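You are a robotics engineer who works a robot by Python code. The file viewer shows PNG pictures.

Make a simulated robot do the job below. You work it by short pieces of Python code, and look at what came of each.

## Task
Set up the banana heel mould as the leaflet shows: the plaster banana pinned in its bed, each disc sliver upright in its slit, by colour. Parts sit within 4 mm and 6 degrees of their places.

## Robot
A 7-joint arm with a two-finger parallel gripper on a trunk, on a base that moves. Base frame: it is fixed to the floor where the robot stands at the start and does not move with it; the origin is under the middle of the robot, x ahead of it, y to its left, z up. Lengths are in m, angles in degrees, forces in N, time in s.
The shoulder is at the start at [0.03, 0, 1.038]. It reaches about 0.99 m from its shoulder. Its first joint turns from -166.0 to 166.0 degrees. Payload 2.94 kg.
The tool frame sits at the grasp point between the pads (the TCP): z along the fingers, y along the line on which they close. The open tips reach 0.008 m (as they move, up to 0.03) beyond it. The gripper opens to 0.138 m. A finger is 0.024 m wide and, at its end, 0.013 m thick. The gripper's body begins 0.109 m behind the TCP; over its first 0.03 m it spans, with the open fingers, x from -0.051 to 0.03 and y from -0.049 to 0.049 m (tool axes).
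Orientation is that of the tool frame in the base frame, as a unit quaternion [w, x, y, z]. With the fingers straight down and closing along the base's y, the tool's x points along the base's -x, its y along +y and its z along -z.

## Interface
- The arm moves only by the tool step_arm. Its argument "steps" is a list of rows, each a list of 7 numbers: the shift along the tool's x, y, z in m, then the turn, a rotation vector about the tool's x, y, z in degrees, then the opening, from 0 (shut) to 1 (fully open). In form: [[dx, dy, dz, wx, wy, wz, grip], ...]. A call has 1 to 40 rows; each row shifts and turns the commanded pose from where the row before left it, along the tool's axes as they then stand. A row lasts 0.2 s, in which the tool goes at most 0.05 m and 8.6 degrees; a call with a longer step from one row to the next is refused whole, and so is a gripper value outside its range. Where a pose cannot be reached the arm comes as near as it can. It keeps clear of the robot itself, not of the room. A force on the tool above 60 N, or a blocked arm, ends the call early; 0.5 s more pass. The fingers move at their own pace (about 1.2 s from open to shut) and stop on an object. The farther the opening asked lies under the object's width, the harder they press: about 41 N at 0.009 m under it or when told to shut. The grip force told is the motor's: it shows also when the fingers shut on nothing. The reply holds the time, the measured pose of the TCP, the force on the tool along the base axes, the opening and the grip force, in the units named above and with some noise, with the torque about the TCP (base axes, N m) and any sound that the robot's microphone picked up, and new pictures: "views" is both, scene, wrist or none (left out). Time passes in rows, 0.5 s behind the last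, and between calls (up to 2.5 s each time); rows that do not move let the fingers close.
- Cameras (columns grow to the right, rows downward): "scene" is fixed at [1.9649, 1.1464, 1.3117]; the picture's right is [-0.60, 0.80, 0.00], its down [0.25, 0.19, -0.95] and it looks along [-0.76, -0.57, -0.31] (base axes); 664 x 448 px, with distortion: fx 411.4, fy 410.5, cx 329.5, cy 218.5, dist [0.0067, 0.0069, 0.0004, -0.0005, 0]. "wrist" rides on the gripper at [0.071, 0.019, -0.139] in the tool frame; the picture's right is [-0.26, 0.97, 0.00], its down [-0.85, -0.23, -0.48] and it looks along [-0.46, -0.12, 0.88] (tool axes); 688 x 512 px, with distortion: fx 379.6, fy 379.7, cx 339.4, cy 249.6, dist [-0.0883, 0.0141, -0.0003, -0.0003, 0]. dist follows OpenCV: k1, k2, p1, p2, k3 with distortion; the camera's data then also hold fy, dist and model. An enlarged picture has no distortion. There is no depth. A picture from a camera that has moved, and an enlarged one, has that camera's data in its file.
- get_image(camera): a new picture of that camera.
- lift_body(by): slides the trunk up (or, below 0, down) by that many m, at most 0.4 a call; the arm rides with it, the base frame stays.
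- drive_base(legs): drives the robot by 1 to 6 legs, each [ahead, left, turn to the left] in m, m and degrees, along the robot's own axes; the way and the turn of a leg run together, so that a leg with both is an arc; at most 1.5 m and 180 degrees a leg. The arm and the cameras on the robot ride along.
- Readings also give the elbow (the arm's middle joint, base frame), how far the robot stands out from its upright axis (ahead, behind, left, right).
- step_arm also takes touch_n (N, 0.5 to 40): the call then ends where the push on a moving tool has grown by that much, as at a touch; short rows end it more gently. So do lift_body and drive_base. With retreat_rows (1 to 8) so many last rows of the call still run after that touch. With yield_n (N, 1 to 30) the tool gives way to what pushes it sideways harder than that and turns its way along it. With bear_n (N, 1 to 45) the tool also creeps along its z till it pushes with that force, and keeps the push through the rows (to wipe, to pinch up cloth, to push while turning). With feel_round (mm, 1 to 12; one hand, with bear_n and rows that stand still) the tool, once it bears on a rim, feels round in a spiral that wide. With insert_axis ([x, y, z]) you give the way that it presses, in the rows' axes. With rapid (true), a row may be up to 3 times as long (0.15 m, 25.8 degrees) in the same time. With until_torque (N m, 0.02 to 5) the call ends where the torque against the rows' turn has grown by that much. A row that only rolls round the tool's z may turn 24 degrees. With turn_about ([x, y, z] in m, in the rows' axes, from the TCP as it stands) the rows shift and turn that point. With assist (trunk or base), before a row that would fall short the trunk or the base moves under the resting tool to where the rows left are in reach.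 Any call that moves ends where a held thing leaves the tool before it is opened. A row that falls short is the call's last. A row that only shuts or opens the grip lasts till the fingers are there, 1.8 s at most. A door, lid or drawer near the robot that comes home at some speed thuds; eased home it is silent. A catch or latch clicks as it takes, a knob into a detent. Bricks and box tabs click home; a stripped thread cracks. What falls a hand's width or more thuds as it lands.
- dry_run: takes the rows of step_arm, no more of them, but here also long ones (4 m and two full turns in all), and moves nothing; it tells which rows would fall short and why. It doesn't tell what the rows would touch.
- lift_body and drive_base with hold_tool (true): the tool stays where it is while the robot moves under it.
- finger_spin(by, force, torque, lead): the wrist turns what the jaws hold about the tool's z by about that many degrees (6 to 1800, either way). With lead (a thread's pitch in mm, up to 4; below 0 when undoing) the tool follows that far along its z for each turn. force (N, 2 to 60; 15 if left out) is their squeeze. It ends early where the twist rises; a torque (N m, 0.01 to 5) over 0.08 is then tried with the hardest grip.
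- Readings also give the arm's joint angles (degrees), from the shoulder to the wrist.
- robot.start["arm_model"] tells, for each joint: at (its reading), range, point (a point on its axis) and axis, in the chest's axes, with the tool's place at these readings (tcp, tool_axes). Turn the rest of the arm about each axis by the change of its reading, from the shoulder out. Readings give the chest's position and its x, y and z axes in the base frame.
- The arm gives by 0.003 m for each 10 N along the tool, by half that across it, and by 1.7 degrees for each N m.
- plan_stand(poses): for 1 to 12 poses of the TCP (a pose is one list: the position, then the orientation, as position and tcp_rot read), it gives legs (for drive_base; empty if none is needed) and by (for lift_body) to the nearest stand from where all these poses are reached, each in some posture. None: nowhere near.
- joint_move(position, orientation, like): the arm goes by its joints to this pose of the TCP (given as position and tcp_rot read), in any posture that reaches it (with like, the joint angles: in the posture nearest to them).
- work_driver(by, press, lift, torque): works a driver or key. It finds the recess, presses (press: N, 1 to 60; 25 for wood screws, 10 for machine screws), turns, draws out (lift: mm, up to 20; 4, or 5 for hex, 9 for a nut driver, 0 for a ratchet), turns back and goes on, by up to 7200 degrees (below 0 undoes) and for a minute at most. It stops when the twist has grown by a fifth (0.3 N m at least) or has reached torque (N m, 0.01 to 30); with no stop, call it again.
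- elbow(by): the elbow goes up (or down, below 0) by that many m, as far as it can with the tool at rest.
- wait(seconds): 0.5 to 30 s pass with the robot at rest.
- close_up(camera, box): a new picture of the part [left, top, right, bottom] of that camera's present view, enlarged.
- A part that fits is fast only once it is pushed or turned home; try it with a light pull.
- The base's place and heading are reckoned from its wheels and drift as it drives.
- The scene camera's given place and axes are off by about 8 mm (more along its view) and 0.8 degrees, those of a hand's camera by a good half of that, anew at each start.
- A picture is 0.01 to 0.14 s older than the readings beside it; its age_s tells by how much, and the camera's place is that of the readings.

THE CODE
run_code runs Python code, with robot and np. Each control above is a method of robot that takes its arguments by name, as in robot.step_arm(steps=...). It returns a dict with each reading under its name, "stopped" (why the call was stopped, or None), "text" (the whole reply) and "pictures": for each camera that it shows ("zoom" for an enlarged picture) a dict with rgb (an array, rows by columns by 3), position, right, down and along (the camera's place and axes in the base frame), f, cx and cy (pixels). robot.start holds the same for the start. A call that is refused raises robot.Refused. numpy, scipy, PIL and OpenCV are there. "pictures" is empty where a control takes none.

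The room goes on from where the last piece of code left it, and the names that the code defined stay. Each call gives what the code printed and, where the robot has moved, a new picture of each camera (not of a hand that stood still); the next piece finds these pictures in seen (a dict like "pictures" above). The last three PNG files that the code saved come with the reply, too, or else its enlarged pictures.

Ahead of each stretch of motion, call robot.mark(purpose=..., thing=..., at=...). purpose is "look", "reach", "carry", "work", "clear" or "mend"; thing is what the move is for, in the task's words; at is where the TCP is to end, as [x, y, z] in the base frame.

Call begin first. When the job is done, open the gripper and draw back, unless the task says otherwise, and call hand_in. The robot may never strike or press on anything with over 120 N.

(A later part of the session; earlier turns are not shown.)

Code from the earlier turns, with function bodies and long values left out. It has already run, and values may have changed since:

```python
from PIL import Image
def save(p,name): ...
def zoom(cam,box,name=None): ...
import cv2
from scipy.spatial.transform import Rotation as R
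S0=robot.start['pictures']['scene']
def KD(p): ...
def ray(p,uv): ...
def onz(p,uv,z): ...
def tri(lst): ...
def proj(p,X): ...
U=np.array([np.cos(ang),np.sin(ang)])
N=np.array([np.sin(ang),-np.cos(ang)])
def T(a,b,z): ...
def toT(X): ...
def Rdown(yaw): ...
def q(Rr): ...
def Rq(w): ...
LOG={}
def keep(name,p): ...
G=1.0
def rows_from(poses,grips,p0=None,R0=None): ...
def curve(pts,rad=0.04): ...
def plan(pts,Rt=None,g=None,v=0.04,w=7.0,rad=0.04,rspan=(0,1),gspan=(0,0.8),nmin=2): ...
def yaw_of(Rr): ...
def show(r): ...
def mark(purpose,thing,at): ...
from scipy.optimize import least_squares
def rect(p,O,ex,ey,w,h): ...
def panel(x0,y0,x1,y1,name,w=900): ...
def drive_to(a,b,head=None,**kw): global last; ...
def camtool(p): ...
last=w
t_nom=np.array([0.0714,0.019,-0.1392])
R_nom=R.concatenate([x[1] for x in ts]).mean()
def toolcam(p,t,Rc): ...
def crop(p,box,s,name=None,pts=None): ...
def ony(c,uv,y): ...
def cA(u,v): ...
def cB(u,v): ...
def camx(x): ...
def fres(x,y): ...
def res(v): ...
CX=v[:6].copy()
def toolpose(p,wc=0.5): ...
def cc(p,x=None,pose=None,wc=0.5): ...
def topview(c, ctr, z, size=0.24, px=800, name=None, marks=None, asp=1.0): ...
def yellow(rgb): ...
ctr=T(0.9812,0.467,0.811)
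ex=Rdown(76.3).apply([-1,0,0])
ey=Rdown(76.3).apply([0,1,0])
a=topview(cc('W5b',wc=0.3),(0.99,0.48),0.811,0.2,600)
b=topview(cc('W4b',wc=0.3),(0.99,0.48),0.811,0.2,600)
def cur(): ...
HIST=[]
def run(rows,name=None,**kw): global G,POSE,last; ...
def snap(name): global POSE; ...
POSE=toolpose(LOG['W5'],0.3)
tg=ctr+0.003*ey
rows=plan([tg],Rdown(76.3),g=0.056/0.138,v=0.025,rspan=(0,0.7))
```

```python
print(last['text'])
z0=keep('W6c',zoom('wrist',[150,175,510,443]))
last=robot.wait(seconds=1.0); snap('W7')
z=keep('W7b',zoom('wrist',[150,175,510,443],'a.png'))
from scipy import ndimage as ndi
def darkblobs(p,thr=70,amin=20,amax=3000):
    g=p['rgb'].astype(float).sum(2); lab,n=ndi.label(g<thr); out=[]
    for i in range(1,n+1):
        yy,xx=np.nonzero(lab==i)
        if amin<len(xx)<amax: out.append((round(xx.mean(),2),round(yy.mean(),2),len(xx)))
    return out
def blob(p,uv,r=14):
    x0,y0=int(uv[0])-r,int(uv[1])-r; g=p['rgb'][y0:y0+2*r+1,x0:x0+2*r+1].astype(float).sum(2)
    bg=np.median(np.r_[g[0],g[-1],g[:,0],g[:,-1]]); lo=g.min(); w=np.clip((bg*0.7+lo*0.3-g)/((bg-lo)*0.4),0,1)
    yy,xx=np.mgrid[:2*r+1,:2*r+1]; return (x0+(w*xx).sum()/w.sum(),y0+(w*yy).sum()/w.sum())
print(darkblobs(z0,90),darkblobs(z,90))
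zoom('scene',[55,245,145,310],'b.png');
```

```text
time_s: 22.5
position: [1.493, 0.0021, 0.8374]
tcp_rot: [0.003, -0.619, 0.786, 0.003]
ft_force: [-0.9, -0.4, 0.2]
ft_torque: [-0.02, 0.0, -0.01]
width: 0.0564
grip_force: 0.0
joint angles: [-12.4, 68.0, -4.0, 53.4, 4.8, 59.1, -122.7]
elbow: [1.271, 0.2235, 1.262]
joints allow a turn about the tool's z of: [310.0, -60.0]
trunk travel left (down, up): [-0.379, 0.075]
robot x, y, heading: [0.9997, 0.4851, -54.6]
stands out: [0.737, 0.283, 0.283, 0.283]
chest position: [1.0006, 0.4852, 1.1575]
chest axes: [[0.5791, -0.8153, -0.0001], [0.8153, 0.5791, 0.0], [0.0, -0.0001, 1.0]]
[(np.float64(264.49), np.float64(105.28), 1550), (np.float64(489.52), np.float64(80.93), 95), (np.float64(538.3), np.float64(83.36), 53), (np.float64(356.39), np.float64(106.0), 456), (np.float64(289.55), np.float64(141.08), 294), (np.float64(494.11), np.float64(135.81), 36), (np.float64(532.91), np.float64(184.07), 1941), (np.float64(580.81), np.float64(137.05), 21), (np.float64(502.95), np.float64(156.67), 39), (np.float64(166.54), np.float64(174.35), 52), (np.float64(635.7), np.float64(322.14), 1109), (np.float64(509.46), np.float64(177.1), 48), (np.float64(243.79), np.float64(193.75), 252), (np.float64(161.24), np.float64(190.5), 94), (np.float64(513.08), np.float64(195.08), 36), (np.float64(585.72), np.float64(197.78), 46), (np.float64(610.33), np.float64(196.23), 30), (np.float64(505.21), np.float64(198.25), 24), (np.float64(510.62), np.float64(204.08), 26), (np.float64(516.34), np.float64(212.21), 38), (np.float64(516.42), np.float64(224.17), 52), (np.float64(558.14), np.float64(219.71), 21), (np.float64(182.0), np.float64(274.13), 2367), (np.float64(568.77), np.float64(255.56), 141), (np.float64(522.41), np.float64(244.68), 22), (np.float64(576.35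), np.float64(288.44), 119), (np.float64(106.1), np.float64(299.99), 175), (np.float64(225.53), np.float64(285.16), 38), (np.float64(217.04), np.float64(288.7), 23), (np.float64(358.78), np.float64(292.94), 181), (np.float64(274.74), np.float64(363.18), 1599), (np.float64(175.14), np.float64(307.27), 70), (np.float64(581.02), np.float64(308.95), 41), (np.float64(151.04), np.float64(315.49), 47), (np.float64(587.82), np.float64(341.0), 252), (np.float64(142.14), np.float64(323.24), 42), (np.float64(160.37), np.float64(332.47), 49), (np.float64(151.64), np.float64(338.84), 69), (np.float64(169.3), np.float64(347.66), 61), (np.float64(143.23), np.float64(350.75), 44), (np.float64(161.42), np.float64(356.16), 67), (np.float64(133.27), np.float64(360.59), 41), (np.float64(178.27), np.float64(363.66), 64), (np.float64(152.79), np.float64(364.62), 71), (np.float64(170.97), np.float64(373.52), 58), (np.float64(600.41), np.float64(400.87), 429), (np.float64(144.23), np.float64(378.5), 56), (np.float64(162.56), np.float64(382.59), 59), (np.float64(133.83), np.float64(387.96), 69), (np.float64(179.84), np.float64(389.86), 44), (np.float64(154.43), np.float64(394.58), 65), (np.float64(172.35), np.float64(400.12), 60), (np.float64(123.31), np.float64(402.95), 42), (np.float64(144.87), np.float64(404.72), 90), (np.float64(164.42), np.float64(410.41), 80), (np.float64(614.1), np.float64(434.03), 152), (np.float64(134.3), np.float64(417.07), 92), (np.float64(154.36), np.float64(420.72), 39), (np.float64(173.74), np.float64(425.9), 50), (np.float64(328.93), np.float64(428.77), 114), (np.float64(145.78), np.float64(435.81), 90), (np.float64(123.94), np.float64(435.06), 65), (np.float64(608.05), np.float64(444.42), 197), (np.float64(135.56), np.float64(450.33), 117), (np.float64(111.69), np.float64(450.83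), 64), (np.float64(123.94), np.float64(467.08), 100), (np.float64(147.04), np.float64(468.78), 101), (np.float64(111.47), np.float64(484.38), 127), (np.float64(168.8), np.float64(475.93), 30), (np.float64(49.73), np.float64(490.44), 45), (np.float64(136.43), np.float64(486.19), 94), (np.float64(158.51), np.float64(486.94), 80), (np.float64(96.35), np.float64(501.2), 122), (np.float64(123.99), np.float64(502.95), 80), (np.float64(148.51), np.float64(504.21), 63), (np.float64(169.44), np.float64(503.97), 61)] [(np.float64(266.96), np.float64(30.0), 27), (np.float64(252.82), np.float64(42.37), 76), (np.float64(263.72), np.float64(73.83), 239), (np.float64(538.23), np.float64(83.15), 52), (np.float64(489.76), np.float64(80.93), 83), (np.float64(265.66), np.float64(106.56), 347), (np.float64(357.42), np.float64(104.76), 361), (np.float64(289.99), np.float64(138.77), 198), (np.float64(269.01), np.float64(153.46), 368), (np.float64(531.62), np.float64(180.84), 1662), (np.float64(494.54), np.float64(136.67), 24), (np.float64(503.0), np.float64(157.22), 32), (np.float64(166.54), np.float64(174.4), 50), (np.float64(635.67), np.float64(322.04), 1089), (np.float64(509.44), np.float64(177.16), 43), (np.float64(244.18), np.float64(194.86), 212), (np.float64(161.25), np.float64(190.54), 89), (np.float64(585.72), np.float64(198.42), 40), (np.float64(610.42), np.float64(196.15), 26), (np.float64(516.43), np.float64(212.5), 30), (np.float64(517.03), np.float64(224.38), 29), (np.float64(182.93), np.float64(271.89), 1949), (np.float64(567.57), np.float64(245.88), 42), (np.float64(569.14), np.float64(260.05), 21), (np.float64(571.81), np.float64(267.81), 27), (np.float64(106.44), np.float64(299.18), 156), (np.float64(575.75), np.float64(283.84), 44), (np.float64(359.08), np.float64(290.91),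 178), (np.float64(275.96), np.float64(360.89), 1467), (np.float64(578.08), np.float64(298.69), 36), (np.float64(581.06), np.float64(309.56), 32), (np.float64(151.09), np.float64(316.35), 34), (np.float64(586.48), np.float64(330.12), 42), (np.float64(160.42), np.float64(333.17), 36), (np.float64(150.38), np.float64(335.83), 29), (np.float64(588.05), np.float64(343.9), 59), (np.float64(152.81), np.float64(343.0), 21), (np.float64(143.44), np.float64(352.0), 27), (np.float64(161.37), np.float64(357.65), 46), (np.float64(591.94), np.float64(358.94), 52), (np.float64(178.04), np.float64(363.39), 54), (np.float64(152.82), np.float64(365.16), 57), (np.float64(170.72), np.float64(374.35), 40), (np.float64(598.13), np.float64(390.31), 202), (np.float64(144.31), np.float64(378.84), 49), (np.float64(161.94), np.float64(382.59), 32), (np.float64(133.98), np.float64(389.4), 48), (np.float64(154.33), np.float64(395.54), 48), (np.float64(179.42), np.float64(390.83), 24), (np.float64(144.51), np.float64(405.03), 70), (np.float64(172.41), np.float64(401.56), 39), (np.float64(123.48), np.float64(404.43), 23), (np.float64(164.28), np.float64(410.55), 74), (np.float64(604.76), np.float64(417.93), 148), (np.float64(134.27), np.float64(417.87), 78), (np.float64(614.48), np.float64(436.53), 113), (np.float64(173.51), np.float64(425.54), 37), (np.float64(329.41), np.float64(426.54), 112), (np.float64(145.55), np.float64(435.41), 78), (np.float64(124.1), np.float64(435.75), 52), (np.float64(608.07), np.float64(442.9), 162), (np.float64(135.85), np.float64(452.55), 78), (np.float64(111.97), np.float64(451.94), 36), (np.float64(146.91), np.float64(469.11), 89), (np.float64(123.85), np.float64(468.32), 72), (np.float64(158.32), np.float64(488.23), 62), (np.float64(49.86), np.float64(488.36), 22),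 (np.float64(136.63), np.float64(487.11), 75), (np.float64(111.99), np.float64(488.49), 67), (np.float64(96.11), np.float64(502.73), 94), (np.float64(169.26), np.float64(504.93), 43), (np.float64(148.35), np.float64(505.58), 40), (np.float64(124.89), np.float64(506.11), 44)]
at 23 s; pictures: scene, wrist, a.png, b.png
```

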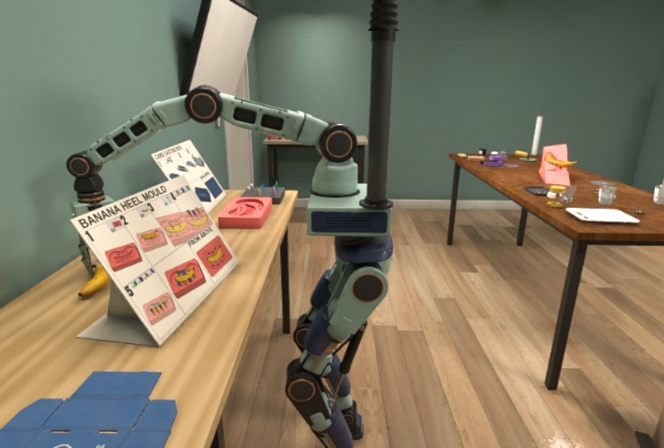

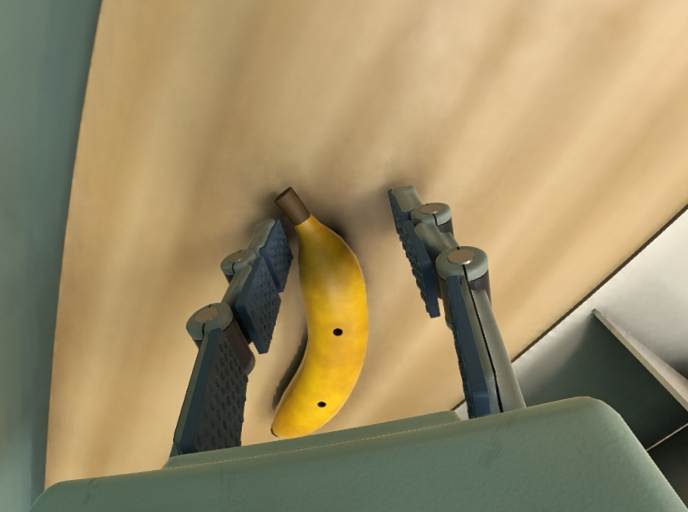

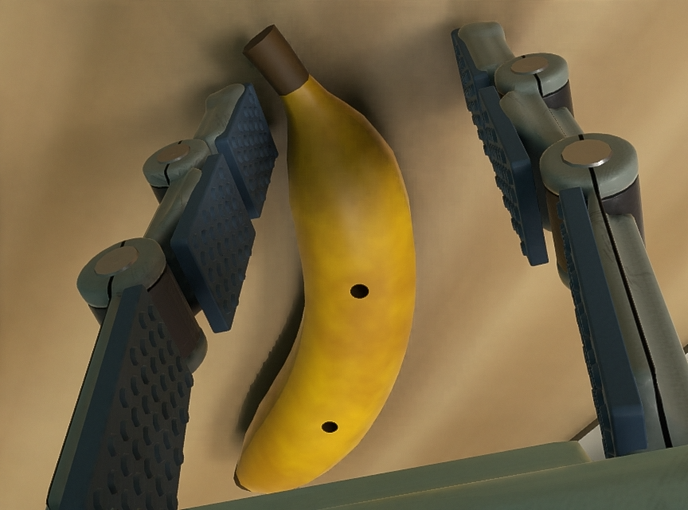

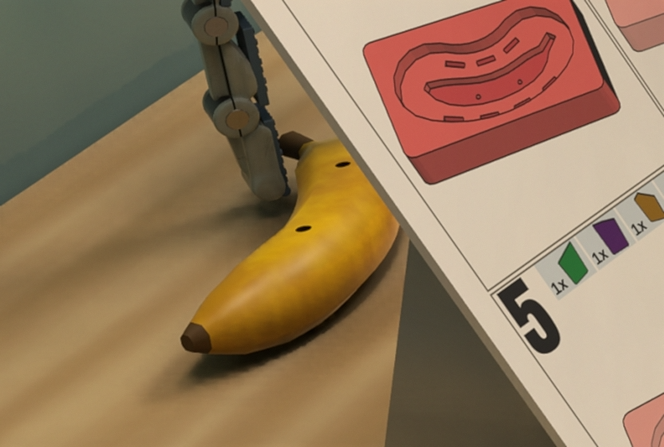

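```python
c=cc('W7b'); u1,u2=blob(c,(359,291)),blob(c,(329,427))
c5=cc('W5b',wc=0.3); v1,v2=blob(c5,(372,224)),blob(c5,(414,376))
for zz in (0.822,0.826,0.83):
    h1,h2=onz(c,u1,zz),onz(c,u2,zz); print(zz,toT(h1),toT(h2),np.linalg.norm(h2-h1),np.degrees(np.arctan2(*(h2-h1)[1::-1])),np.linalg.norm(onz(c5,v1,zz)-onz(c5,v2,zz)))
# table plane from wood grain between the three views
def plane_fit(ca,cb,ctr,size,zs,px=300):
    out=[]
    for zz in zs:
        a=topview(ca,ctr,zz,size,px).astype(np.float32).mean(2); b=topview(cb,ctr,zz,size,px).astype(np.float32).mean(2)
        f=lambda x: cv2.GaussianBlur(x,(0,0),2)-cv2.GaussianBlur(x,(0,0),12)
        out.append(np.corrcoef(f(a).ravel(),f(b).ravel())[0,1])
    return np.array(out)
keep('W7p',zoom('wrist',[480,170,688,390],'a.png'))
p,Rr=cur(); print(toT(p),yaw_of(Rr))
for n,uv,zz in [('h1',u1,0.826),('h2',u2,0.826),('stem',(258,38),0.811),('stem2',(294,86),0.815),('tip',(237,480),0.811)]: print(n,Rr.inv().apply(onz(c,uv,zz)-p))
print(toT(tri([(cc('W4'),(398.5,198)),(cc('W5'),(550,239)),(cc('W7'),(594,311))])[0]),tri([(cc('W4'),(398.5,198)),(cc('W5'),(550,239)),(cc('W7'),(594,311))])[1])
```

```text
0.822 [1.0308 0.4386 0.822 ] [1.0897 0.4222 0.822 ] 0.06109183166474648 51.61080483839546 0.05997059205291263
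0.826 [1.0277 0.4401 0.826 ] [1.0851 0.4241 0.826 ] 0.059581316983645015 51.61080483839539 0.05903357875525975
0.83 [1.0246 0.4416 0.83  ] [1.0805 0.426  0.83  ] 0.05807080230254358 51.61080483839534 0.05809656545760685
[0.9774 0.4635 0.8374] 76.46390051465725
h1 [-0.0534 -0.0149  0.0119]
h2 [-0.1074 -0.0399  0.0123]
stem [ 0.0241 -0.0213  0.0261]
stem2 [ 0.0101 -0.0156  0.0223]
tip [-0.1445 -0.0886  0.0276]
[0.9667 0.2866 0.799 ] [0.0011757938211540552, 0.00047591718184480665, 0.0007387889836409577]
at 23 s; pictures: a.png
```

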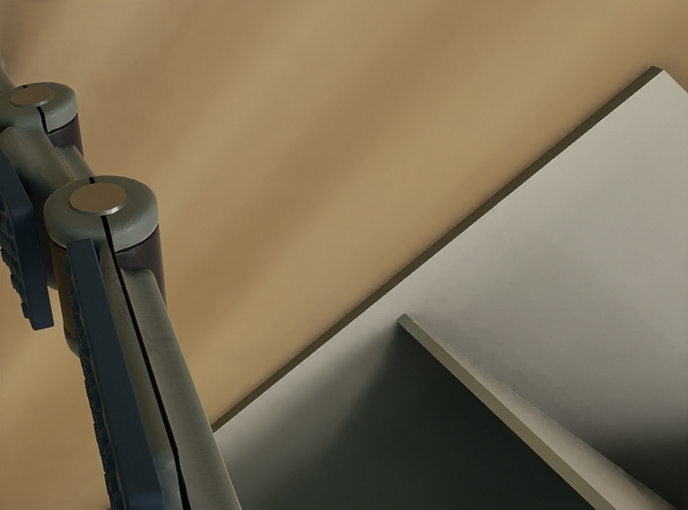

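```python
h1,h2=onz(c,u1,0.829),onz(c,u2,0.829); Rg=Rdown(51.6)
tg=(h1+h2)/2+0.003*Rg.apply([0,1,0]); tg[2]=0.837
p,_=cur(); UP=np.array([0,0,1.])
def still(g=None,n=1): return [[0,0,0,0,0,0,float(G if g is None else g)] for _ in range(n)]
rows=plan([p+0.035*UP,tg+0.035*UP,tg],Rg,g=0.06/0.138,v=0.025,rad=0.02,rspan=(0.15,0.75))
mark('mend','plaster banana',tg)
run(rows+still(rows[-1][6]),'W8')
keep('W8b',zoom('wrist',[130,70,560,390],'a.png'));
```

```text
t 25.5 T [1.0532 0.4292 0.8358] yaw 51.34 zax [-0.0055 -0.0071 -1.    ] F [0.2, 0.5, 0.1] M [0.02, 0.01, 0.01] w 0.0606 gf 0.0 stop None J [-22.2, 65.2, -8.3, 60.0, 8.5, 55.5, -92.1]
    {"joints allow a turn about the tool's z of": [290.0, -100.0]}
at 26 s; pictures: scene, wrist, a.png
```

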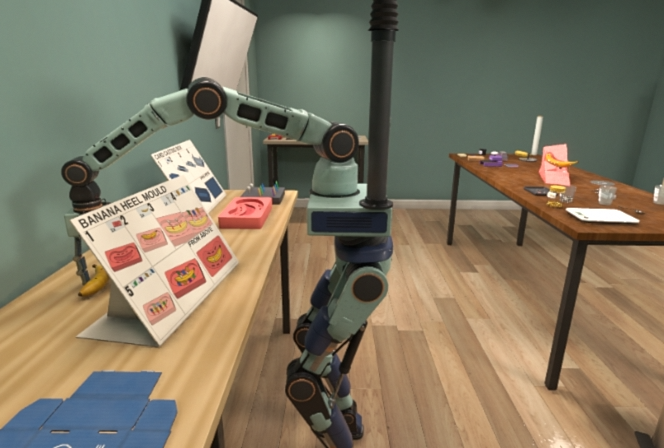

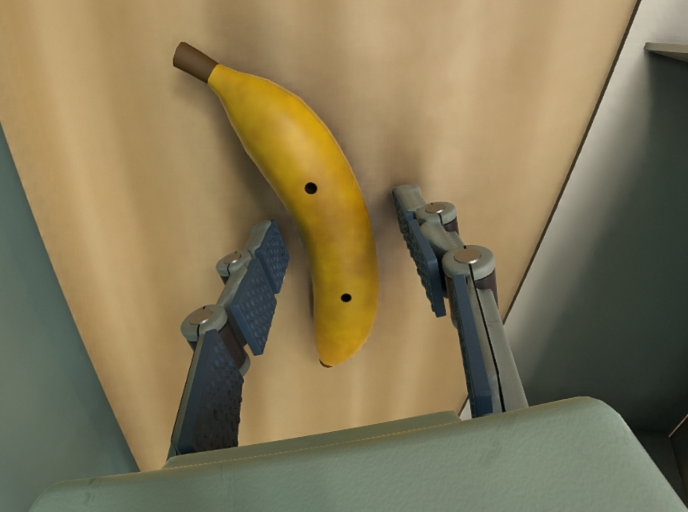

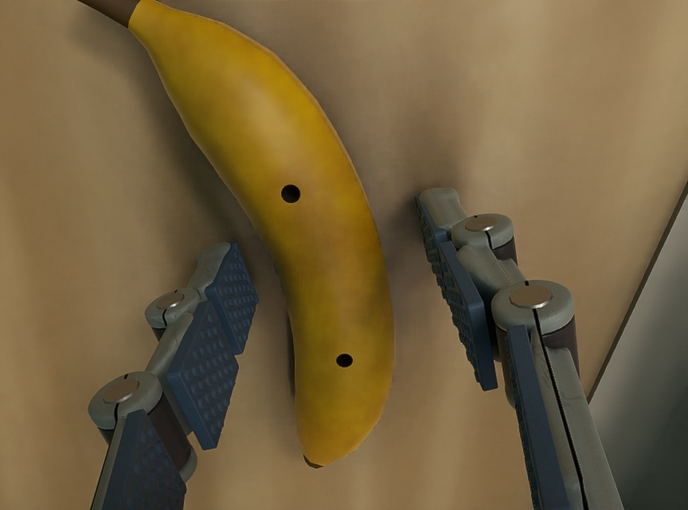

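```python
def ct(p):
    if isinstance(p,str): p=LOG[p]
    return toolcam(p,*camx(CX))
c8=cc('W8b'); w1,w2=blob(c8,(290,193),18),blob(c8,(344,360),16)
H=[tri([(c,u),(c8,w)]) for u,w in ((u1,w1),(u2,w2))]
p,Rr=cur()
for X,e in H: print(toT(X),e,Rr.inv().apply(X-p))
print(np.linalg.norm(H[0][0]-H[1][0]))
for zz in (0.005,0.007,0.009): 
    a,b=onz(ct('W8b'),w1,zz),onz(ct('W8b'),w2,zz); print(a,b,np.linalg.norm(a-b))
zoom('scene',[55,245,145,310],'b.png');
```

```text
[1.0265 0.441  0.8279] [0.00032322752530668686, 0.0003232275253067564] [ 0.0288 -0.0043  0.0092]
[1.0835 0.4251 0.8277] [0.0003657891119318744, 0.00036578911193162574] [-0.0303 -0.0041  0.0088]
0.05915940045626087
[ 0.03   -0.0039  0.005 ] [-0.0279 -0.0038  0.005 ] 0.05790781839176634
[ 0.0293 -0.0043  0.007 ] [-0.0293 -0.0041  0.007 ] 0.05866938976493295
[ 0.0287 -0.0046  0.009 ] [-0.0307 -0.0044  0.009 ] 0.059430961138099564
at 26 s; pictures: b.png
```

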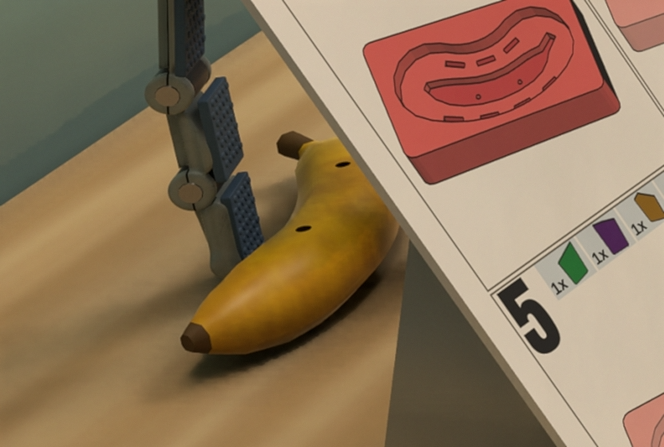

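```python
mark('reach','plaster banana',cur()[0])
g=0.028/0.138
run([[0,-0.0012,0,0,0,0,g]]+still(g,2),'W9')
keep('W9b',zoom('wrist',[130,70,560,390],'a.png'))
k=ct('W9b'); w1,w2=blob(k,(293,193),20),blob(k,(346,360),20)
a,b=onz(k,w1,0.008),onz(k,w2,0.008); print(a,b,np.linalg.norm(a-b))
```

```text
t 27.0 T [1.0553 0.4314 0.8355] yaw 51.34 zax [-0.0081 -0.0061 -0.9999] F [-0.2, 0.6, -0.1] M [0.04, 0.0, -0.01] w 0.035 gf 25.7 stop None J [-22.2, 65.5, -8.3, 59.5, 8.5, 55.8, -92.0]
    {'mean force': [-0.04, 0.04, -0.22], "joints allow a turn about the tool's z of": [290.0, -100.0]}
[ 0.0296 -0.0034  0.008 ] [-0.0294 -0.0033  0.008 ] 0.05904447877043087
at 27 s; pictures: scene, wrist, a.png
```

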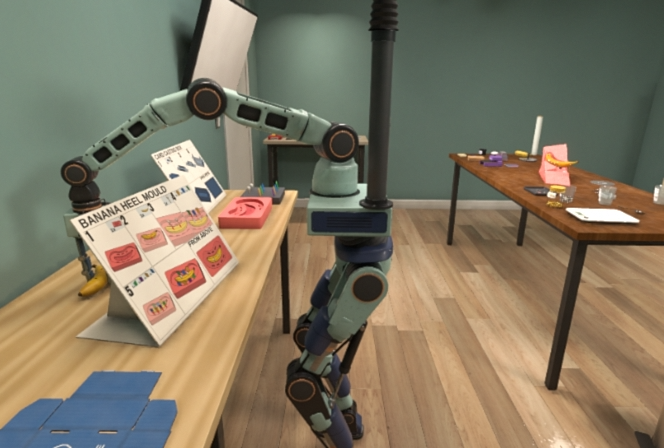

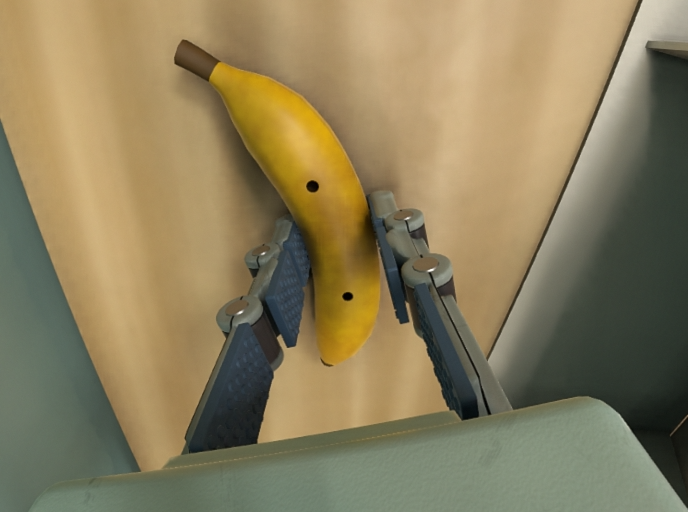

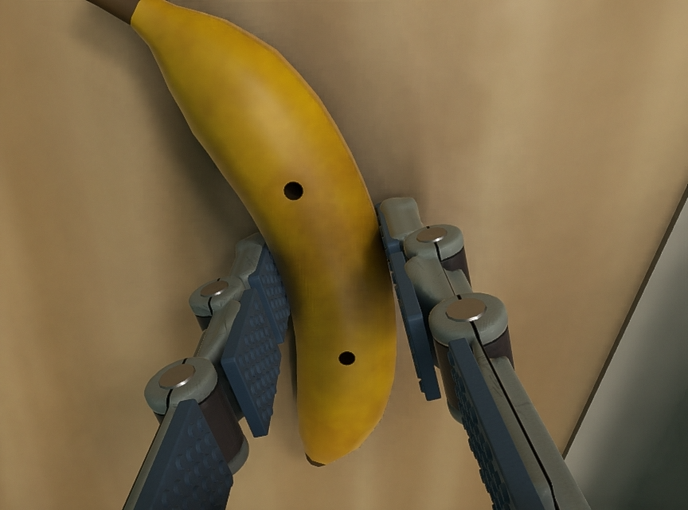

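```python
p,_=cur(); tg=T(0.97,0.32,1.16)
rows=plan([p+0.29*UP,tg],Rdown(36),v=0.04,rad=0.08,rspan=(0.2,1))
print(len(rows),robot.dry_run(steps=rows)['text'])
mark('carry','plaster banana',T(0.47,0.15,0.86))
run(rows,'W10')
keep('W10b',zoom('wrist',[130,70,560,390],'a.png'))
k=ct('W10b'); w1,w2=blob(k,(293,193),22),blob(k,(346,360),22)
a,b=onz(k,w1,0.008),onz(k,w2,0.008); print(a,b,np.linalg.norm(a-b))
```

```text
13 every row is in reach
t 30.0 T [0.9679 0.3182 1.1591] yaw 36.00 zax [ 0.0019  0.0006 -1.    ] F [0.7, 0.6, -1.9] M [0.01, 0.01, 0.0] w 0.035 gf 24.3 stop None J [-23.6, 22.9, -15.5, 81.0, 6.2, 76.9, -82.9]
    {"joints allow a turn about the tool's z of": [290.0, -100.0]}
[ 0.0296 -0.0035  0.008 ] [-0.0294 -0.0033  0.008 ] 0.05906182944688046
at 30 s; pictures: scene, wrist, a.png
```

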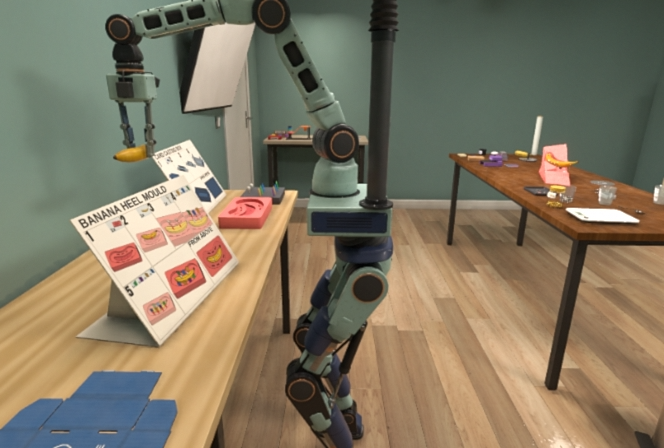

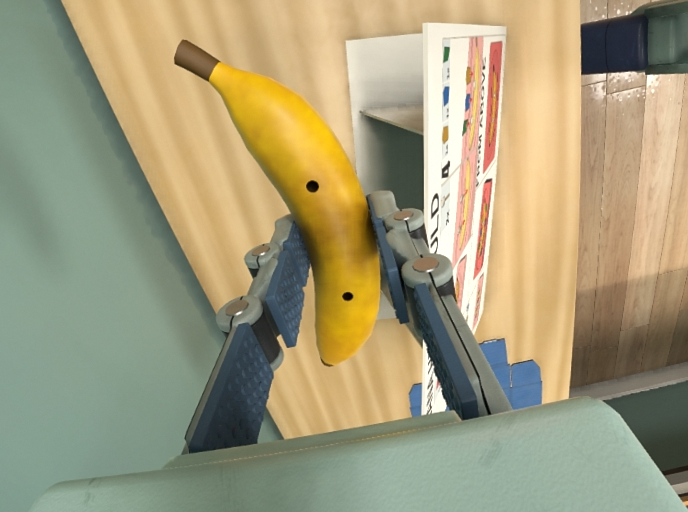

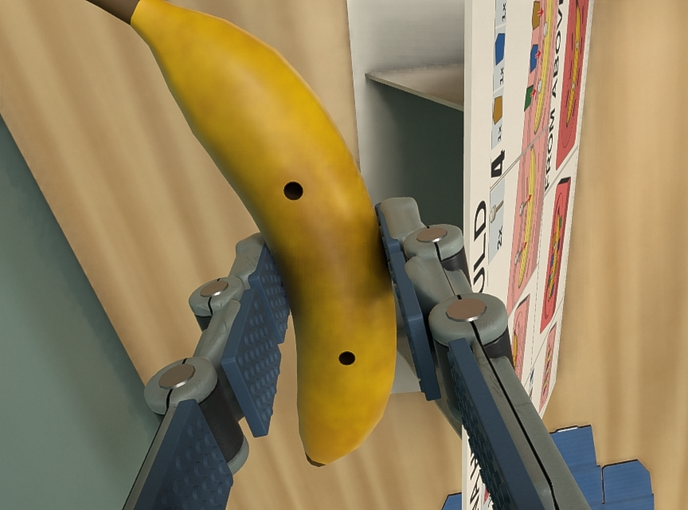

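```python
keep('S10g',zoom('scene',[90,100,190,170],'b.png'))
drive_to(0.36,-0.375); HIST.append(('drive',))
snap('W11'); keep('W11m',zoom('wrist',[170,0,490,238],'a.png'));
```

```text
t 35.0 T [0.4602 0.163  1.1582] yaw 36.25 zax [ 0.  0. -1.] F [0.4, -0.6, -2.1] M [0.04, 0.05, -0.01] w 0.035 gf 24.1 stop None J [-23.6, 23.0, -15.5, 80.8, 6.2, 77.0, -82.9]
base [ 0.3555 -0.3747  0.    ] -54.6
at 35 s; pictures: scene, wrist, b.png, a.png
```

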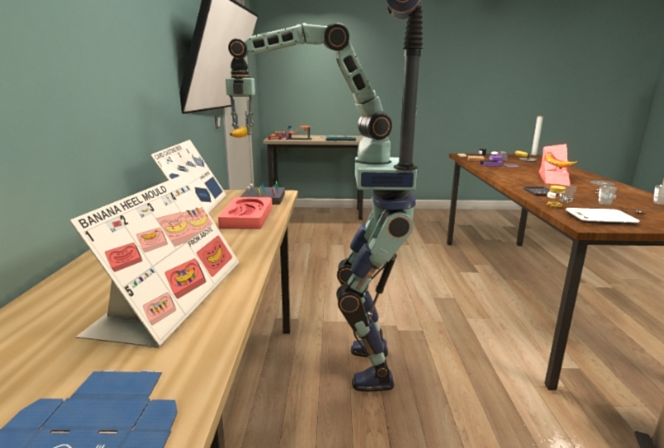

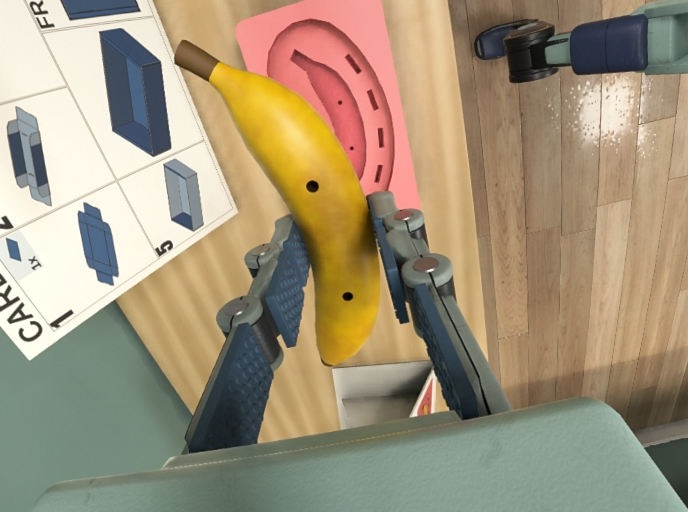

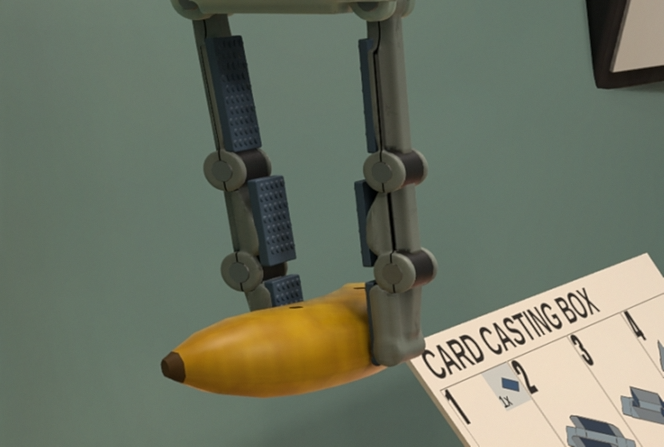

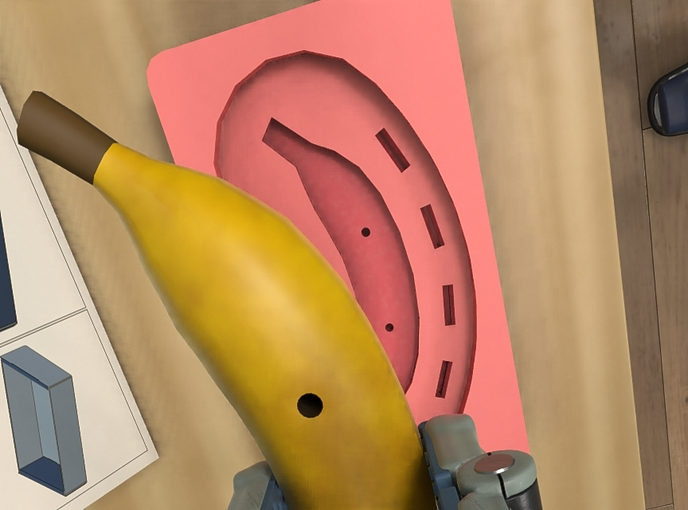

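```python
keep('W11n',zoom('wrist',[240,40,440,189],'c.png'))
crop(LOG['W2m1'],[0,0,688,510],2,'a.png');crop(LOG['W2m2'],[0,0,688,510],2,'b.png');
```

```text
at 35 s; pictures: c.png, a.png, b.png
```

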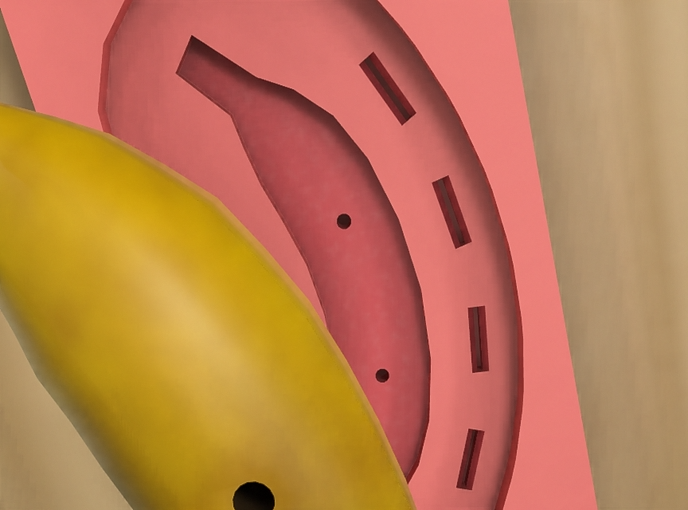

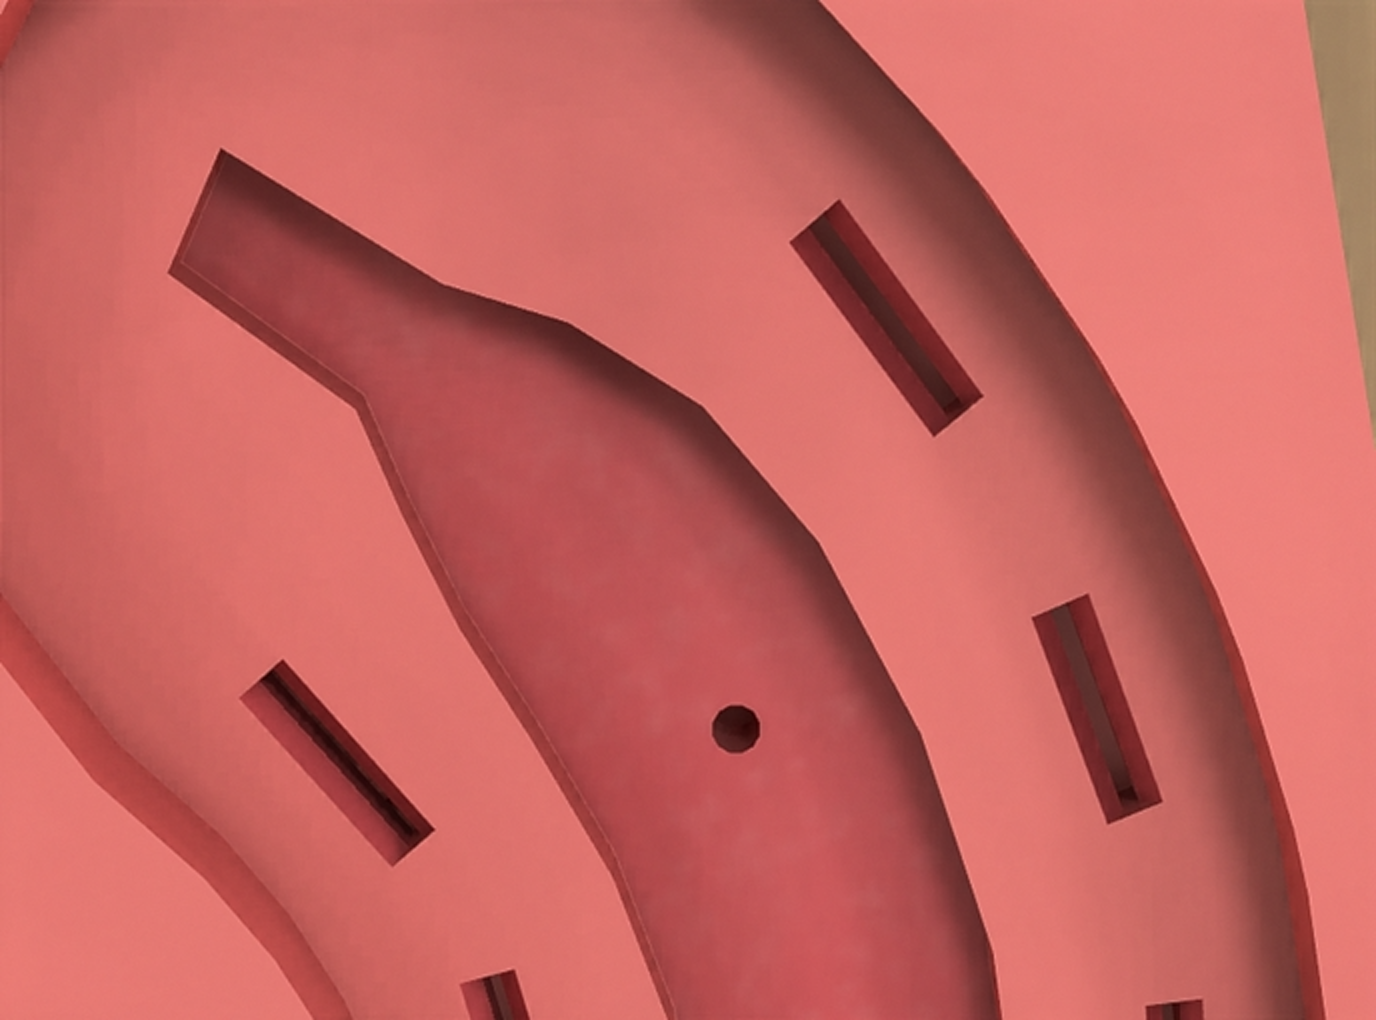

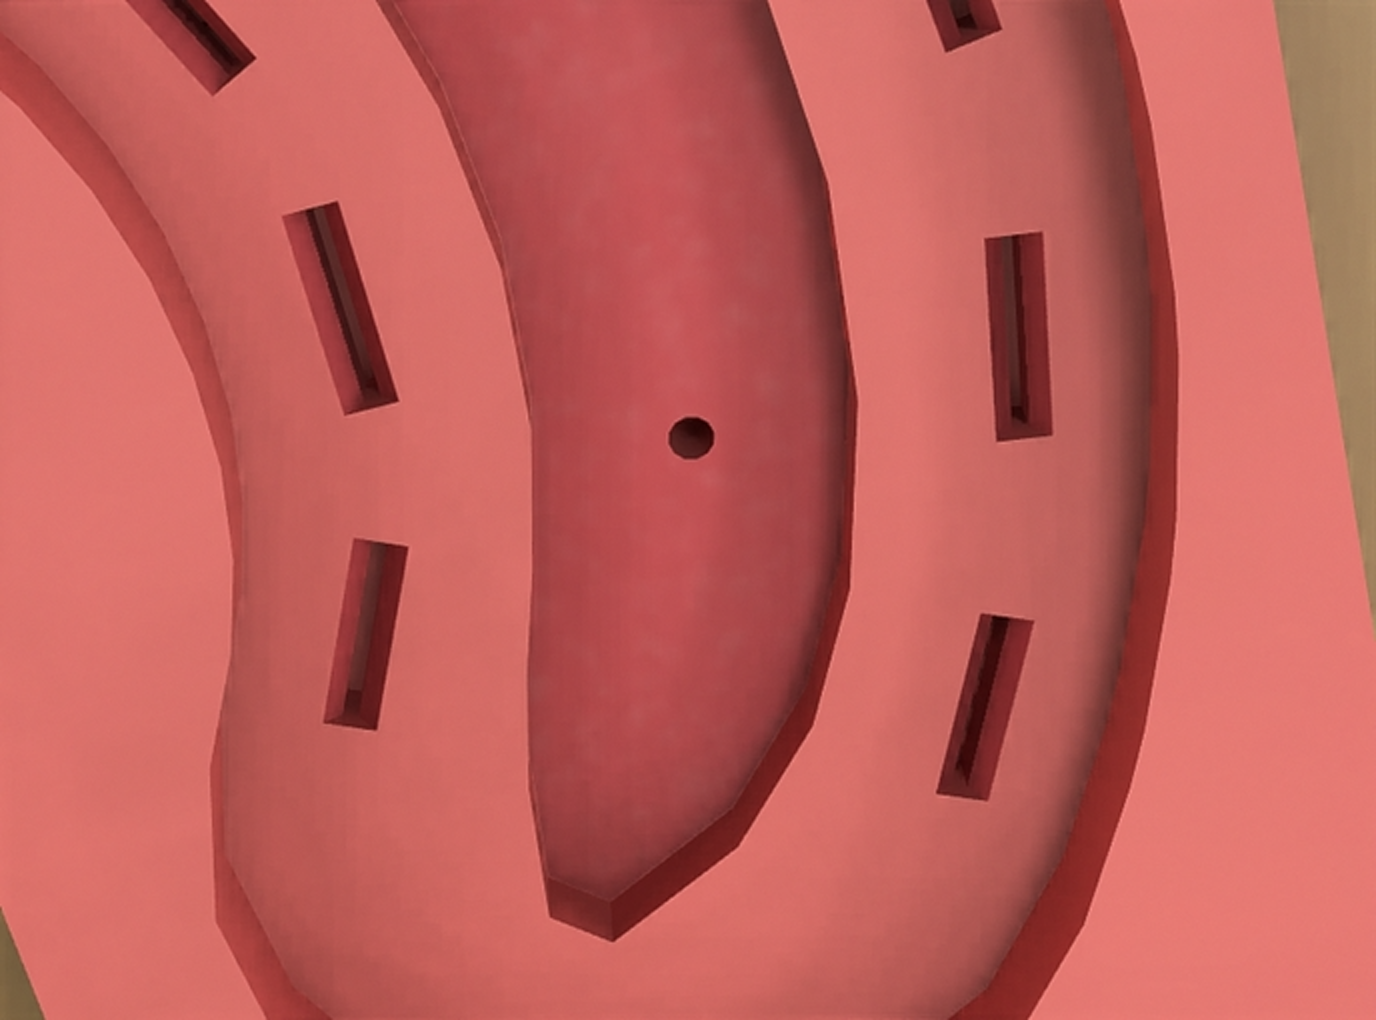

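```python
hf=lambda L:[((u+.5)/2-.5,(v+.5)/2-.5) for u,v in L]
OBS2={'F0':('W2m1',hf([(790,241),(839,199),(984,396),(934,437)])),'F1':('W2m1',hf([(1031,617),(1088,594),(1162,800),(1108,824)])),
'F2':('W2m2',hf([(985,238),(1043,231),(1053,434),(997,441)])),'F3':('W2m2',hf([(981,613),(1034,620),(989,801),(936,794)])),
'B0':('W2m1',hf([(240,697),(283,659),(435,829),(393,866)])),'B1':('W2m2',hf([(282,215),(336,201),(399,401),(345,415)])),'B2':('W2m2',hf([(354,538),(409,546),(377,730),(323,723)])),
'stem':('W2m1',hf([(221,148),(168,272),(356,407)])),'tip':('W2m2',hf([(550,917),(613,941),(739,847)]))}
c1,c2=cc('W2m1'),cc('W2m2')
for zf in (0.815,0.82,0.825):
    top=onz(c2,hf([(613,941)])[0],zf)
    dz=least_squares(lambda d:proj(c2,top-d[0]*UP)[0]-hf([(611,901)])[0],[0.01]).x[0]
    h1=onz(c1,hf([(736,729)])[0],zf-dz);h2=onz(c2,hf([(691,437.5)])[0],zf-dz)
    print(zf,dz,toT(h1),toT(h2),np.linalg.norm(h2-h1),np.degrees(np.arctan2(*(h2-h1)[1::-1])))
zf=0.818
h1=onz(c1,hf([(736,729)])[0],zf-dz);h2=onz(c2,hf([(691,437.5)])[0],zf-dz)
Om=(h1+h2)/2; Om[2]=zf; Rm=R.from_euler('z',np.arctan2(*(h2-h1)[1::-1]))
MM={k:np.array([Rm.inv().apply(onz(cc(n),uv,zf)-Om) for uv in L]) for k,(n,L) in OBS2.items()}
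MM['holes']=Rm.inv().apply(np.array([h1,h2])-Om)
for k,P in MM.items():
    if len(P)==4:
        d=(P[2]+P[3]-P[0]-P[1])/2; print(k,P.mean(0)*1e3,'len %.2f wid %.2f ang %.2f'%(np.linalg.norm(d)*1e3,np.linalg.norm((P[1]+P[2]-P[0]-P[3])/2)*1e3,np.degrees(np.arctan2(d[1],d[0]))))
    else: print(k,P*1e3)
def fitM(obs,x0,model=None,zprior=None):
    model=MM if model is None else model
    def f(x):
        out=[]
        for c,k,idx,L in obs:
            P=R.from_euler('z',x[3],degrees=True).apply(model[k][idx])+x[:3]; out+=list(((proj(c,P)-np.array(L))*1000/c['f']).ravel())
        if zprior: out.append((x[2]-zprior[0])/zprior[1]*0.5)
        return out
    s=least_squares(f,x0,x_scale=[1e-3,1e-3,1e-3,1]); return s.x,np.sqrt(np.mean(s.fun**2))
c=cc('W11n'); A4=[0,1,2,3]
MX,e=fitM([(c,'F0',A4,[(359.5,64.5),(374,52),(416,113),(402,125)]),(c,'F1',A4,[(432,183),(448,176),(471,242),(455,249)]),(c,'F2',A4,[(468.5,308),(485,306),(488.5,371),(472,372.5)]),(c,'F3',A4,[(469,429),(484,431),(472,490),(456.5,488)]),(c,'stem',[0,1],[(192,35.5),(176.5,72.5)]),(c,'holes',[0,1],[(344,221),(382.5,375.5)])],np.r_[Om,36])
print(toT(Om),toT(MX[:3]),MX[3],e)
```

```text
0.815 0.01012213150970501 [0.4409 0.1519 0.8049] [0.5014 0.1518 0.8049] 0.060487555113384446 36.1083558241663
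0.82 0.009978956234698305 [0.4396 0.1517 0.81  ] [0.4993 0.1516 0.81  ] 0.0596319722455607 36.108355824166274
0.825 0.00983578096037883 [0.4384 0.1515 0.8152] [0.4972 0.1514 0.8152] 0.0587763893778513 36.10835582416624
F0 [-69.6904  26.5973   0.    ] len 25.03 wid 6.52 ang 23.97
F1 [-23.7926  39.7139   0.    ] len 24.89 wid 6.55 ang 8.13
F2 [23.9378 39.8181  0.    ] len 24.92 wid 6.57 ang -7.95
F3 [69.969 26.653  0.   ] len 25.05 wid 6.63 ang -23.81
B0 [-40.2713 -43.4791   0.    ] len 24.91 wid 6.50 ang 25.02
B1 [  0.0547 -34.6013   0.    ] len 25.00 wid 6.44 ang 0.24
B2 [ 40.4871 -43.4999   0.    ] len 24.97 wid 6.62 ang -25.04
stem [[-103.6498  -35.4836    0.    ]
 [ -93.8514  -44.6791    0.    ]
 [ -75.977   -29.9248    0.    ]]
tip [[ 84.441  -32.0975   0.    ]
 [ 89.9824 -25.2932  -0.    ]
 [ 80.913   -6.7494   0.    ]]
holes [[-29.9704   0.      -9.8358]
 [ 29.9704   0.      -9.8358]]
[0.4701 0.1517 0.818 ] [0.4709 0.1544 0.8136] 35.96039355377404 0.3465373287657009
at 35 s; pictures: none, as the robot has not moved
```

```python
Rg=Rdown(36.0); tg=T(0.470,0.1542,0.893)+Rg.apply([0,0.0034,0])
rows=plan([tg],Rg,v=0.04)
run(rows+still(),'W12')
keep('W12a',zoom('wrist',[120,30,520,328],'a.png'))
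keep('S12',zoom('scene',[205,165,295,226],'b.png'));
```

```text
t 37.7 T [0.4704 0.1504 0.8942] yaw 36.25 zax [ 0.  0. -1.] F [-0.6, -0.7, -2.7] M [0.0, 0.01, -0.01] w 0.035 gf 23.9 stop None J [-22.2, 40.4, -11.1, 100.4, 11.2, 40.3, -85.7]
    {"joints allow a turn about the tool's z of": [300.0, -140.0]}
at 38 s; pictures: scene, wrist, a.png, b.png
```

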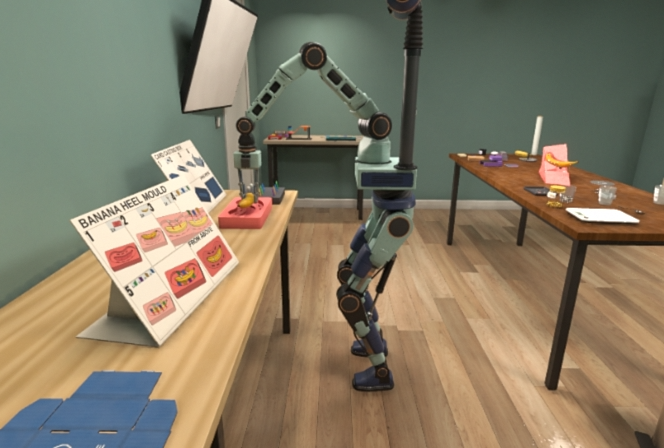

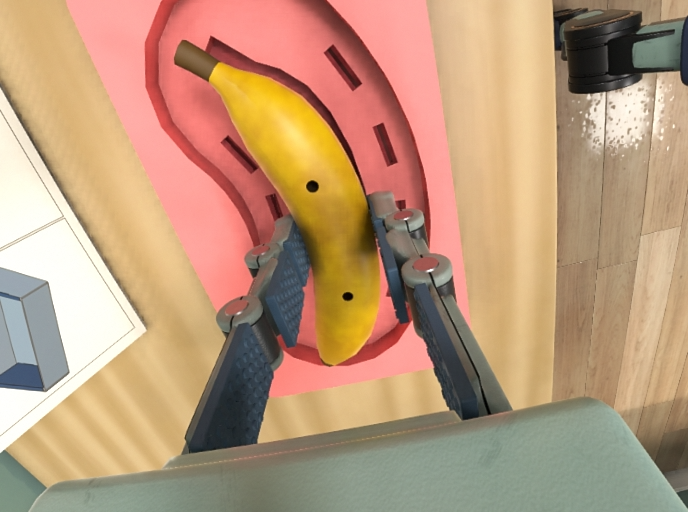

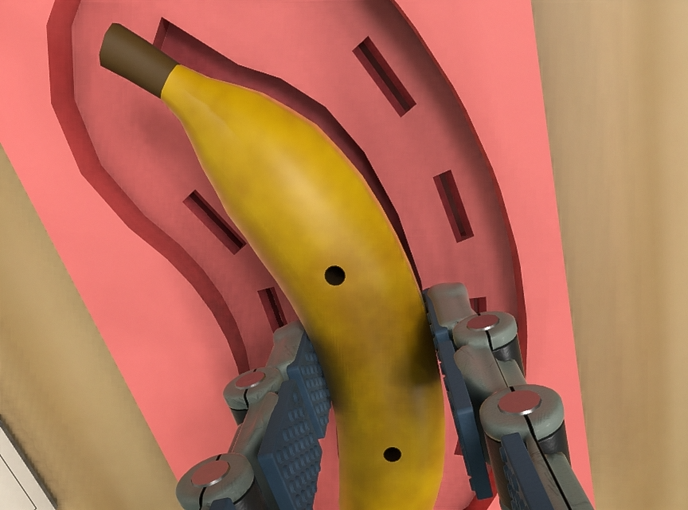

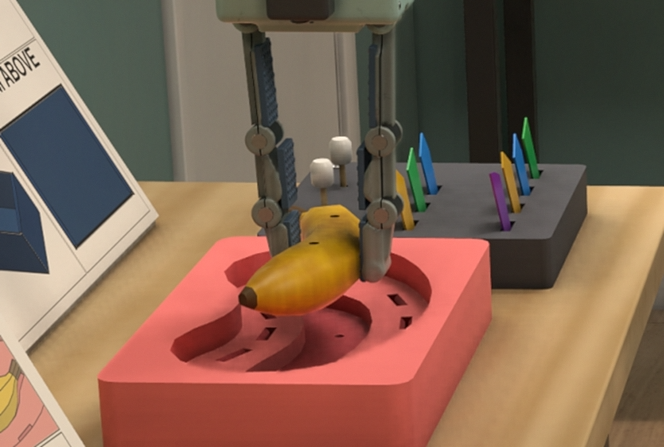

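```python
def refine_quad(p,Q,rng=3.0,ch=1):
    g=cv2.GaussianBlur(p['rgb'][...,ch].astype(np.float32),(0,0),0.6); Q=np.array(Q,float); cen=Q.mean(0); lines=[]
    for i in range(4):
        a,b=Q[i],Q[(i+1)%4]; t=(b-a)/np.linalg.norm(b-a); n=np.array([t[1],-t[0]]); 
        if n@((a+b)/2-cen)<0: n=-n
        pts=[]; s=np.arange(-rng,rng+.01,0.1)
        for f in np.linspace(0.15,0.85,15):
            m=a+f*(b-a); P=m+s[:,None]*n; v=ndi.map_coordinates(g,[P[:,1],P[:,0]],order=3,mode='nearest',prefilter=False)
            pts.append(m+n*s[np.argmax(np.gradient(v))])
        pts=np.array(pts)
        if np.linalg.norm(b-a)>40:
            l=cv2.fitLine(pts.astype(np.float32),cv2.DIST_HUBER,0,0.01,0.01).ravel(); n=np.array([l[1],-l[0]]); lines.append((n,n@l[2:]))
        else: lines.append((n,np.median(pts@n)))
    return np.array([np.linalg.solve(np.array([lines[i-1][0],lines[i][0]]),[lines[i-1][1],lines[i][1]]) for i in range(4)])
def MW(k,x=None): x=MX if x is None else x; return R.from_euler('z',x[3],degrees=True).apply(MM[k])+x[:3]
c11=cc('W11n'); c12=cc('W12a')
o11=[(c11,k,A4,refine_quad(c11,proj(c11,MW(k)))) for k in ('F0','F1','F2','F3')]+[(c11,'stem',[0,1],[(192,35.5),(176.5,72.5)]),(c11,'holes',[0,1],[blob(c11,(344,221)),blob(c11,(382,375))])]
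o12=[(c12,'F0',A4,refine_quad(c12,[(352,49),(368,36),(416,104),(402,117)])),(c12,'F1',A4,refine_quad(c12,[(433,176),(450,169),(473,236),(457,242)])),(c12,'B0',A4,refine_quad(c12,[(182,201),(195,190),(246,243),(233,254)])),(c12,'stem',[0],[(162.5,17)]),(c12,'B1',[0,1],[(257.5,291),(273.5,287)])]
MM0={k:v.copy() for k,v in MM.items()}
p,Rr=cur()
for s in (0.97,0.984,1.0,1.01):
    m={k:v*s for k,v in MM0.items()}
    x1,e1=fitM(o11,MX,m); x2,e2=fitM(o12,MX,m); print(s,toT(x1[:3]),'%.2f %.2f'%(x1[3],e1),toT(x2[:3]),'%.2f %.2f'%(x2[3],e2),'tool',Rr.inv().apply(x2[:3]-p))
print(toT(p),yaw_of(Rr),Rr.apply([0,0,1]))
for wc in (0,1): pp,RR=toolpose(LOG['W12'],wc); print(toT(pp),yaw_of(RR),RR.apply([0,0,1]))
k=ct('W12a'); a,b=onz(k,blob(k,(334,275),18),0.008),onz(k,blob(k,(392,454),16),0.008); print(a,b)
```

```text
0.97 [0.4681 0.1541 0.828 ] 35.99 0.24 [0.4686 0.1541 0.8277] 36.07 0.76 tool [ 0.0013 -0.0047  0.0661]
0.984 [0.4693 0.1543 0.8211] 35.99 0.24 [0.4697 0.1544 0.8246] 36.07 0.76 tool [ 0.0002 -0.0051  0.0692]
1.0 [0.4707 0.1544 0.8132] 35.99 0.24 [0.471  0.1549 0.8211] 36.07 0.76 tool [-0.001  -0.0055  0.0727]
1.01 [0.4716 0.1546 0.8082] 35.99 0.24 [0.4718 0.1551 0.8189] 36.07 0.76 tool [-0.0018 -0.0058  0.0749]
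[0.4699 0.1494 0.8938] 36.2775846969271 [-0.0004  0.0009 -1.    ]
[0.4704 0.1504 0.8942] 36.25362503517665 [ 0.  0. -1.]
[0.4694 0.1484 0.8935] 36.301530452393536 [-0.0008  0.0019 -1.    ]
[ 0.0296 -0.0035  0.008 ] [-0.0295 -0.0032  0.008 ]
at 38 s; pictures: none, as the robot has not moved
```

```python
MM={k:v*0.977 for k,v in MM0.items()}; MX,_=fitM(o12,MX)
rows=[[0.0003,-0.001,0.004,0,0,0.25,G],[0.0002,-0.0007,0.005,0,0,0.2,G]]+[[0,0,0.005,0,0,0,G]]*3+[[0,0,0.003,0,0,0,G]]*2+[[0,0,0.0015,0,0,0,G]]*7
run(rows,'W13',touch_n=5)
keep('W13a',zoom('wrist',[120,30,520,328],'a.png'))
keep('S13',zoom('scene',[205,165,295,226],'b.png'));
```

```text
t 40.4 T [0.4704 0.1518 0.8607] yaw 35.75 zax [ 0.0013  0.0025 -1.    ] F [-0.6, -0.9, -1.6] M [-0.02, 0.01, -0.02] w 0.035 gf 24.5 stop stopped in row 11: the force on the tool changed by as much as was asked; the commanded pose now lies on the row's line, as far along as the tool got J [-21.3, 44.4, -9.9, 99.7, 11.8, 36.8, -85.6]
    {"joints allow a turn about the tool's z of": [290.0, -140.0], 'stopped in row 11': "the force on the tool changed by as much as was asked; the commanded pose now lies on the row's line, as far along as the tool got"}
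at 40 s; pictures: scene, wrist, a.png, b.png
```

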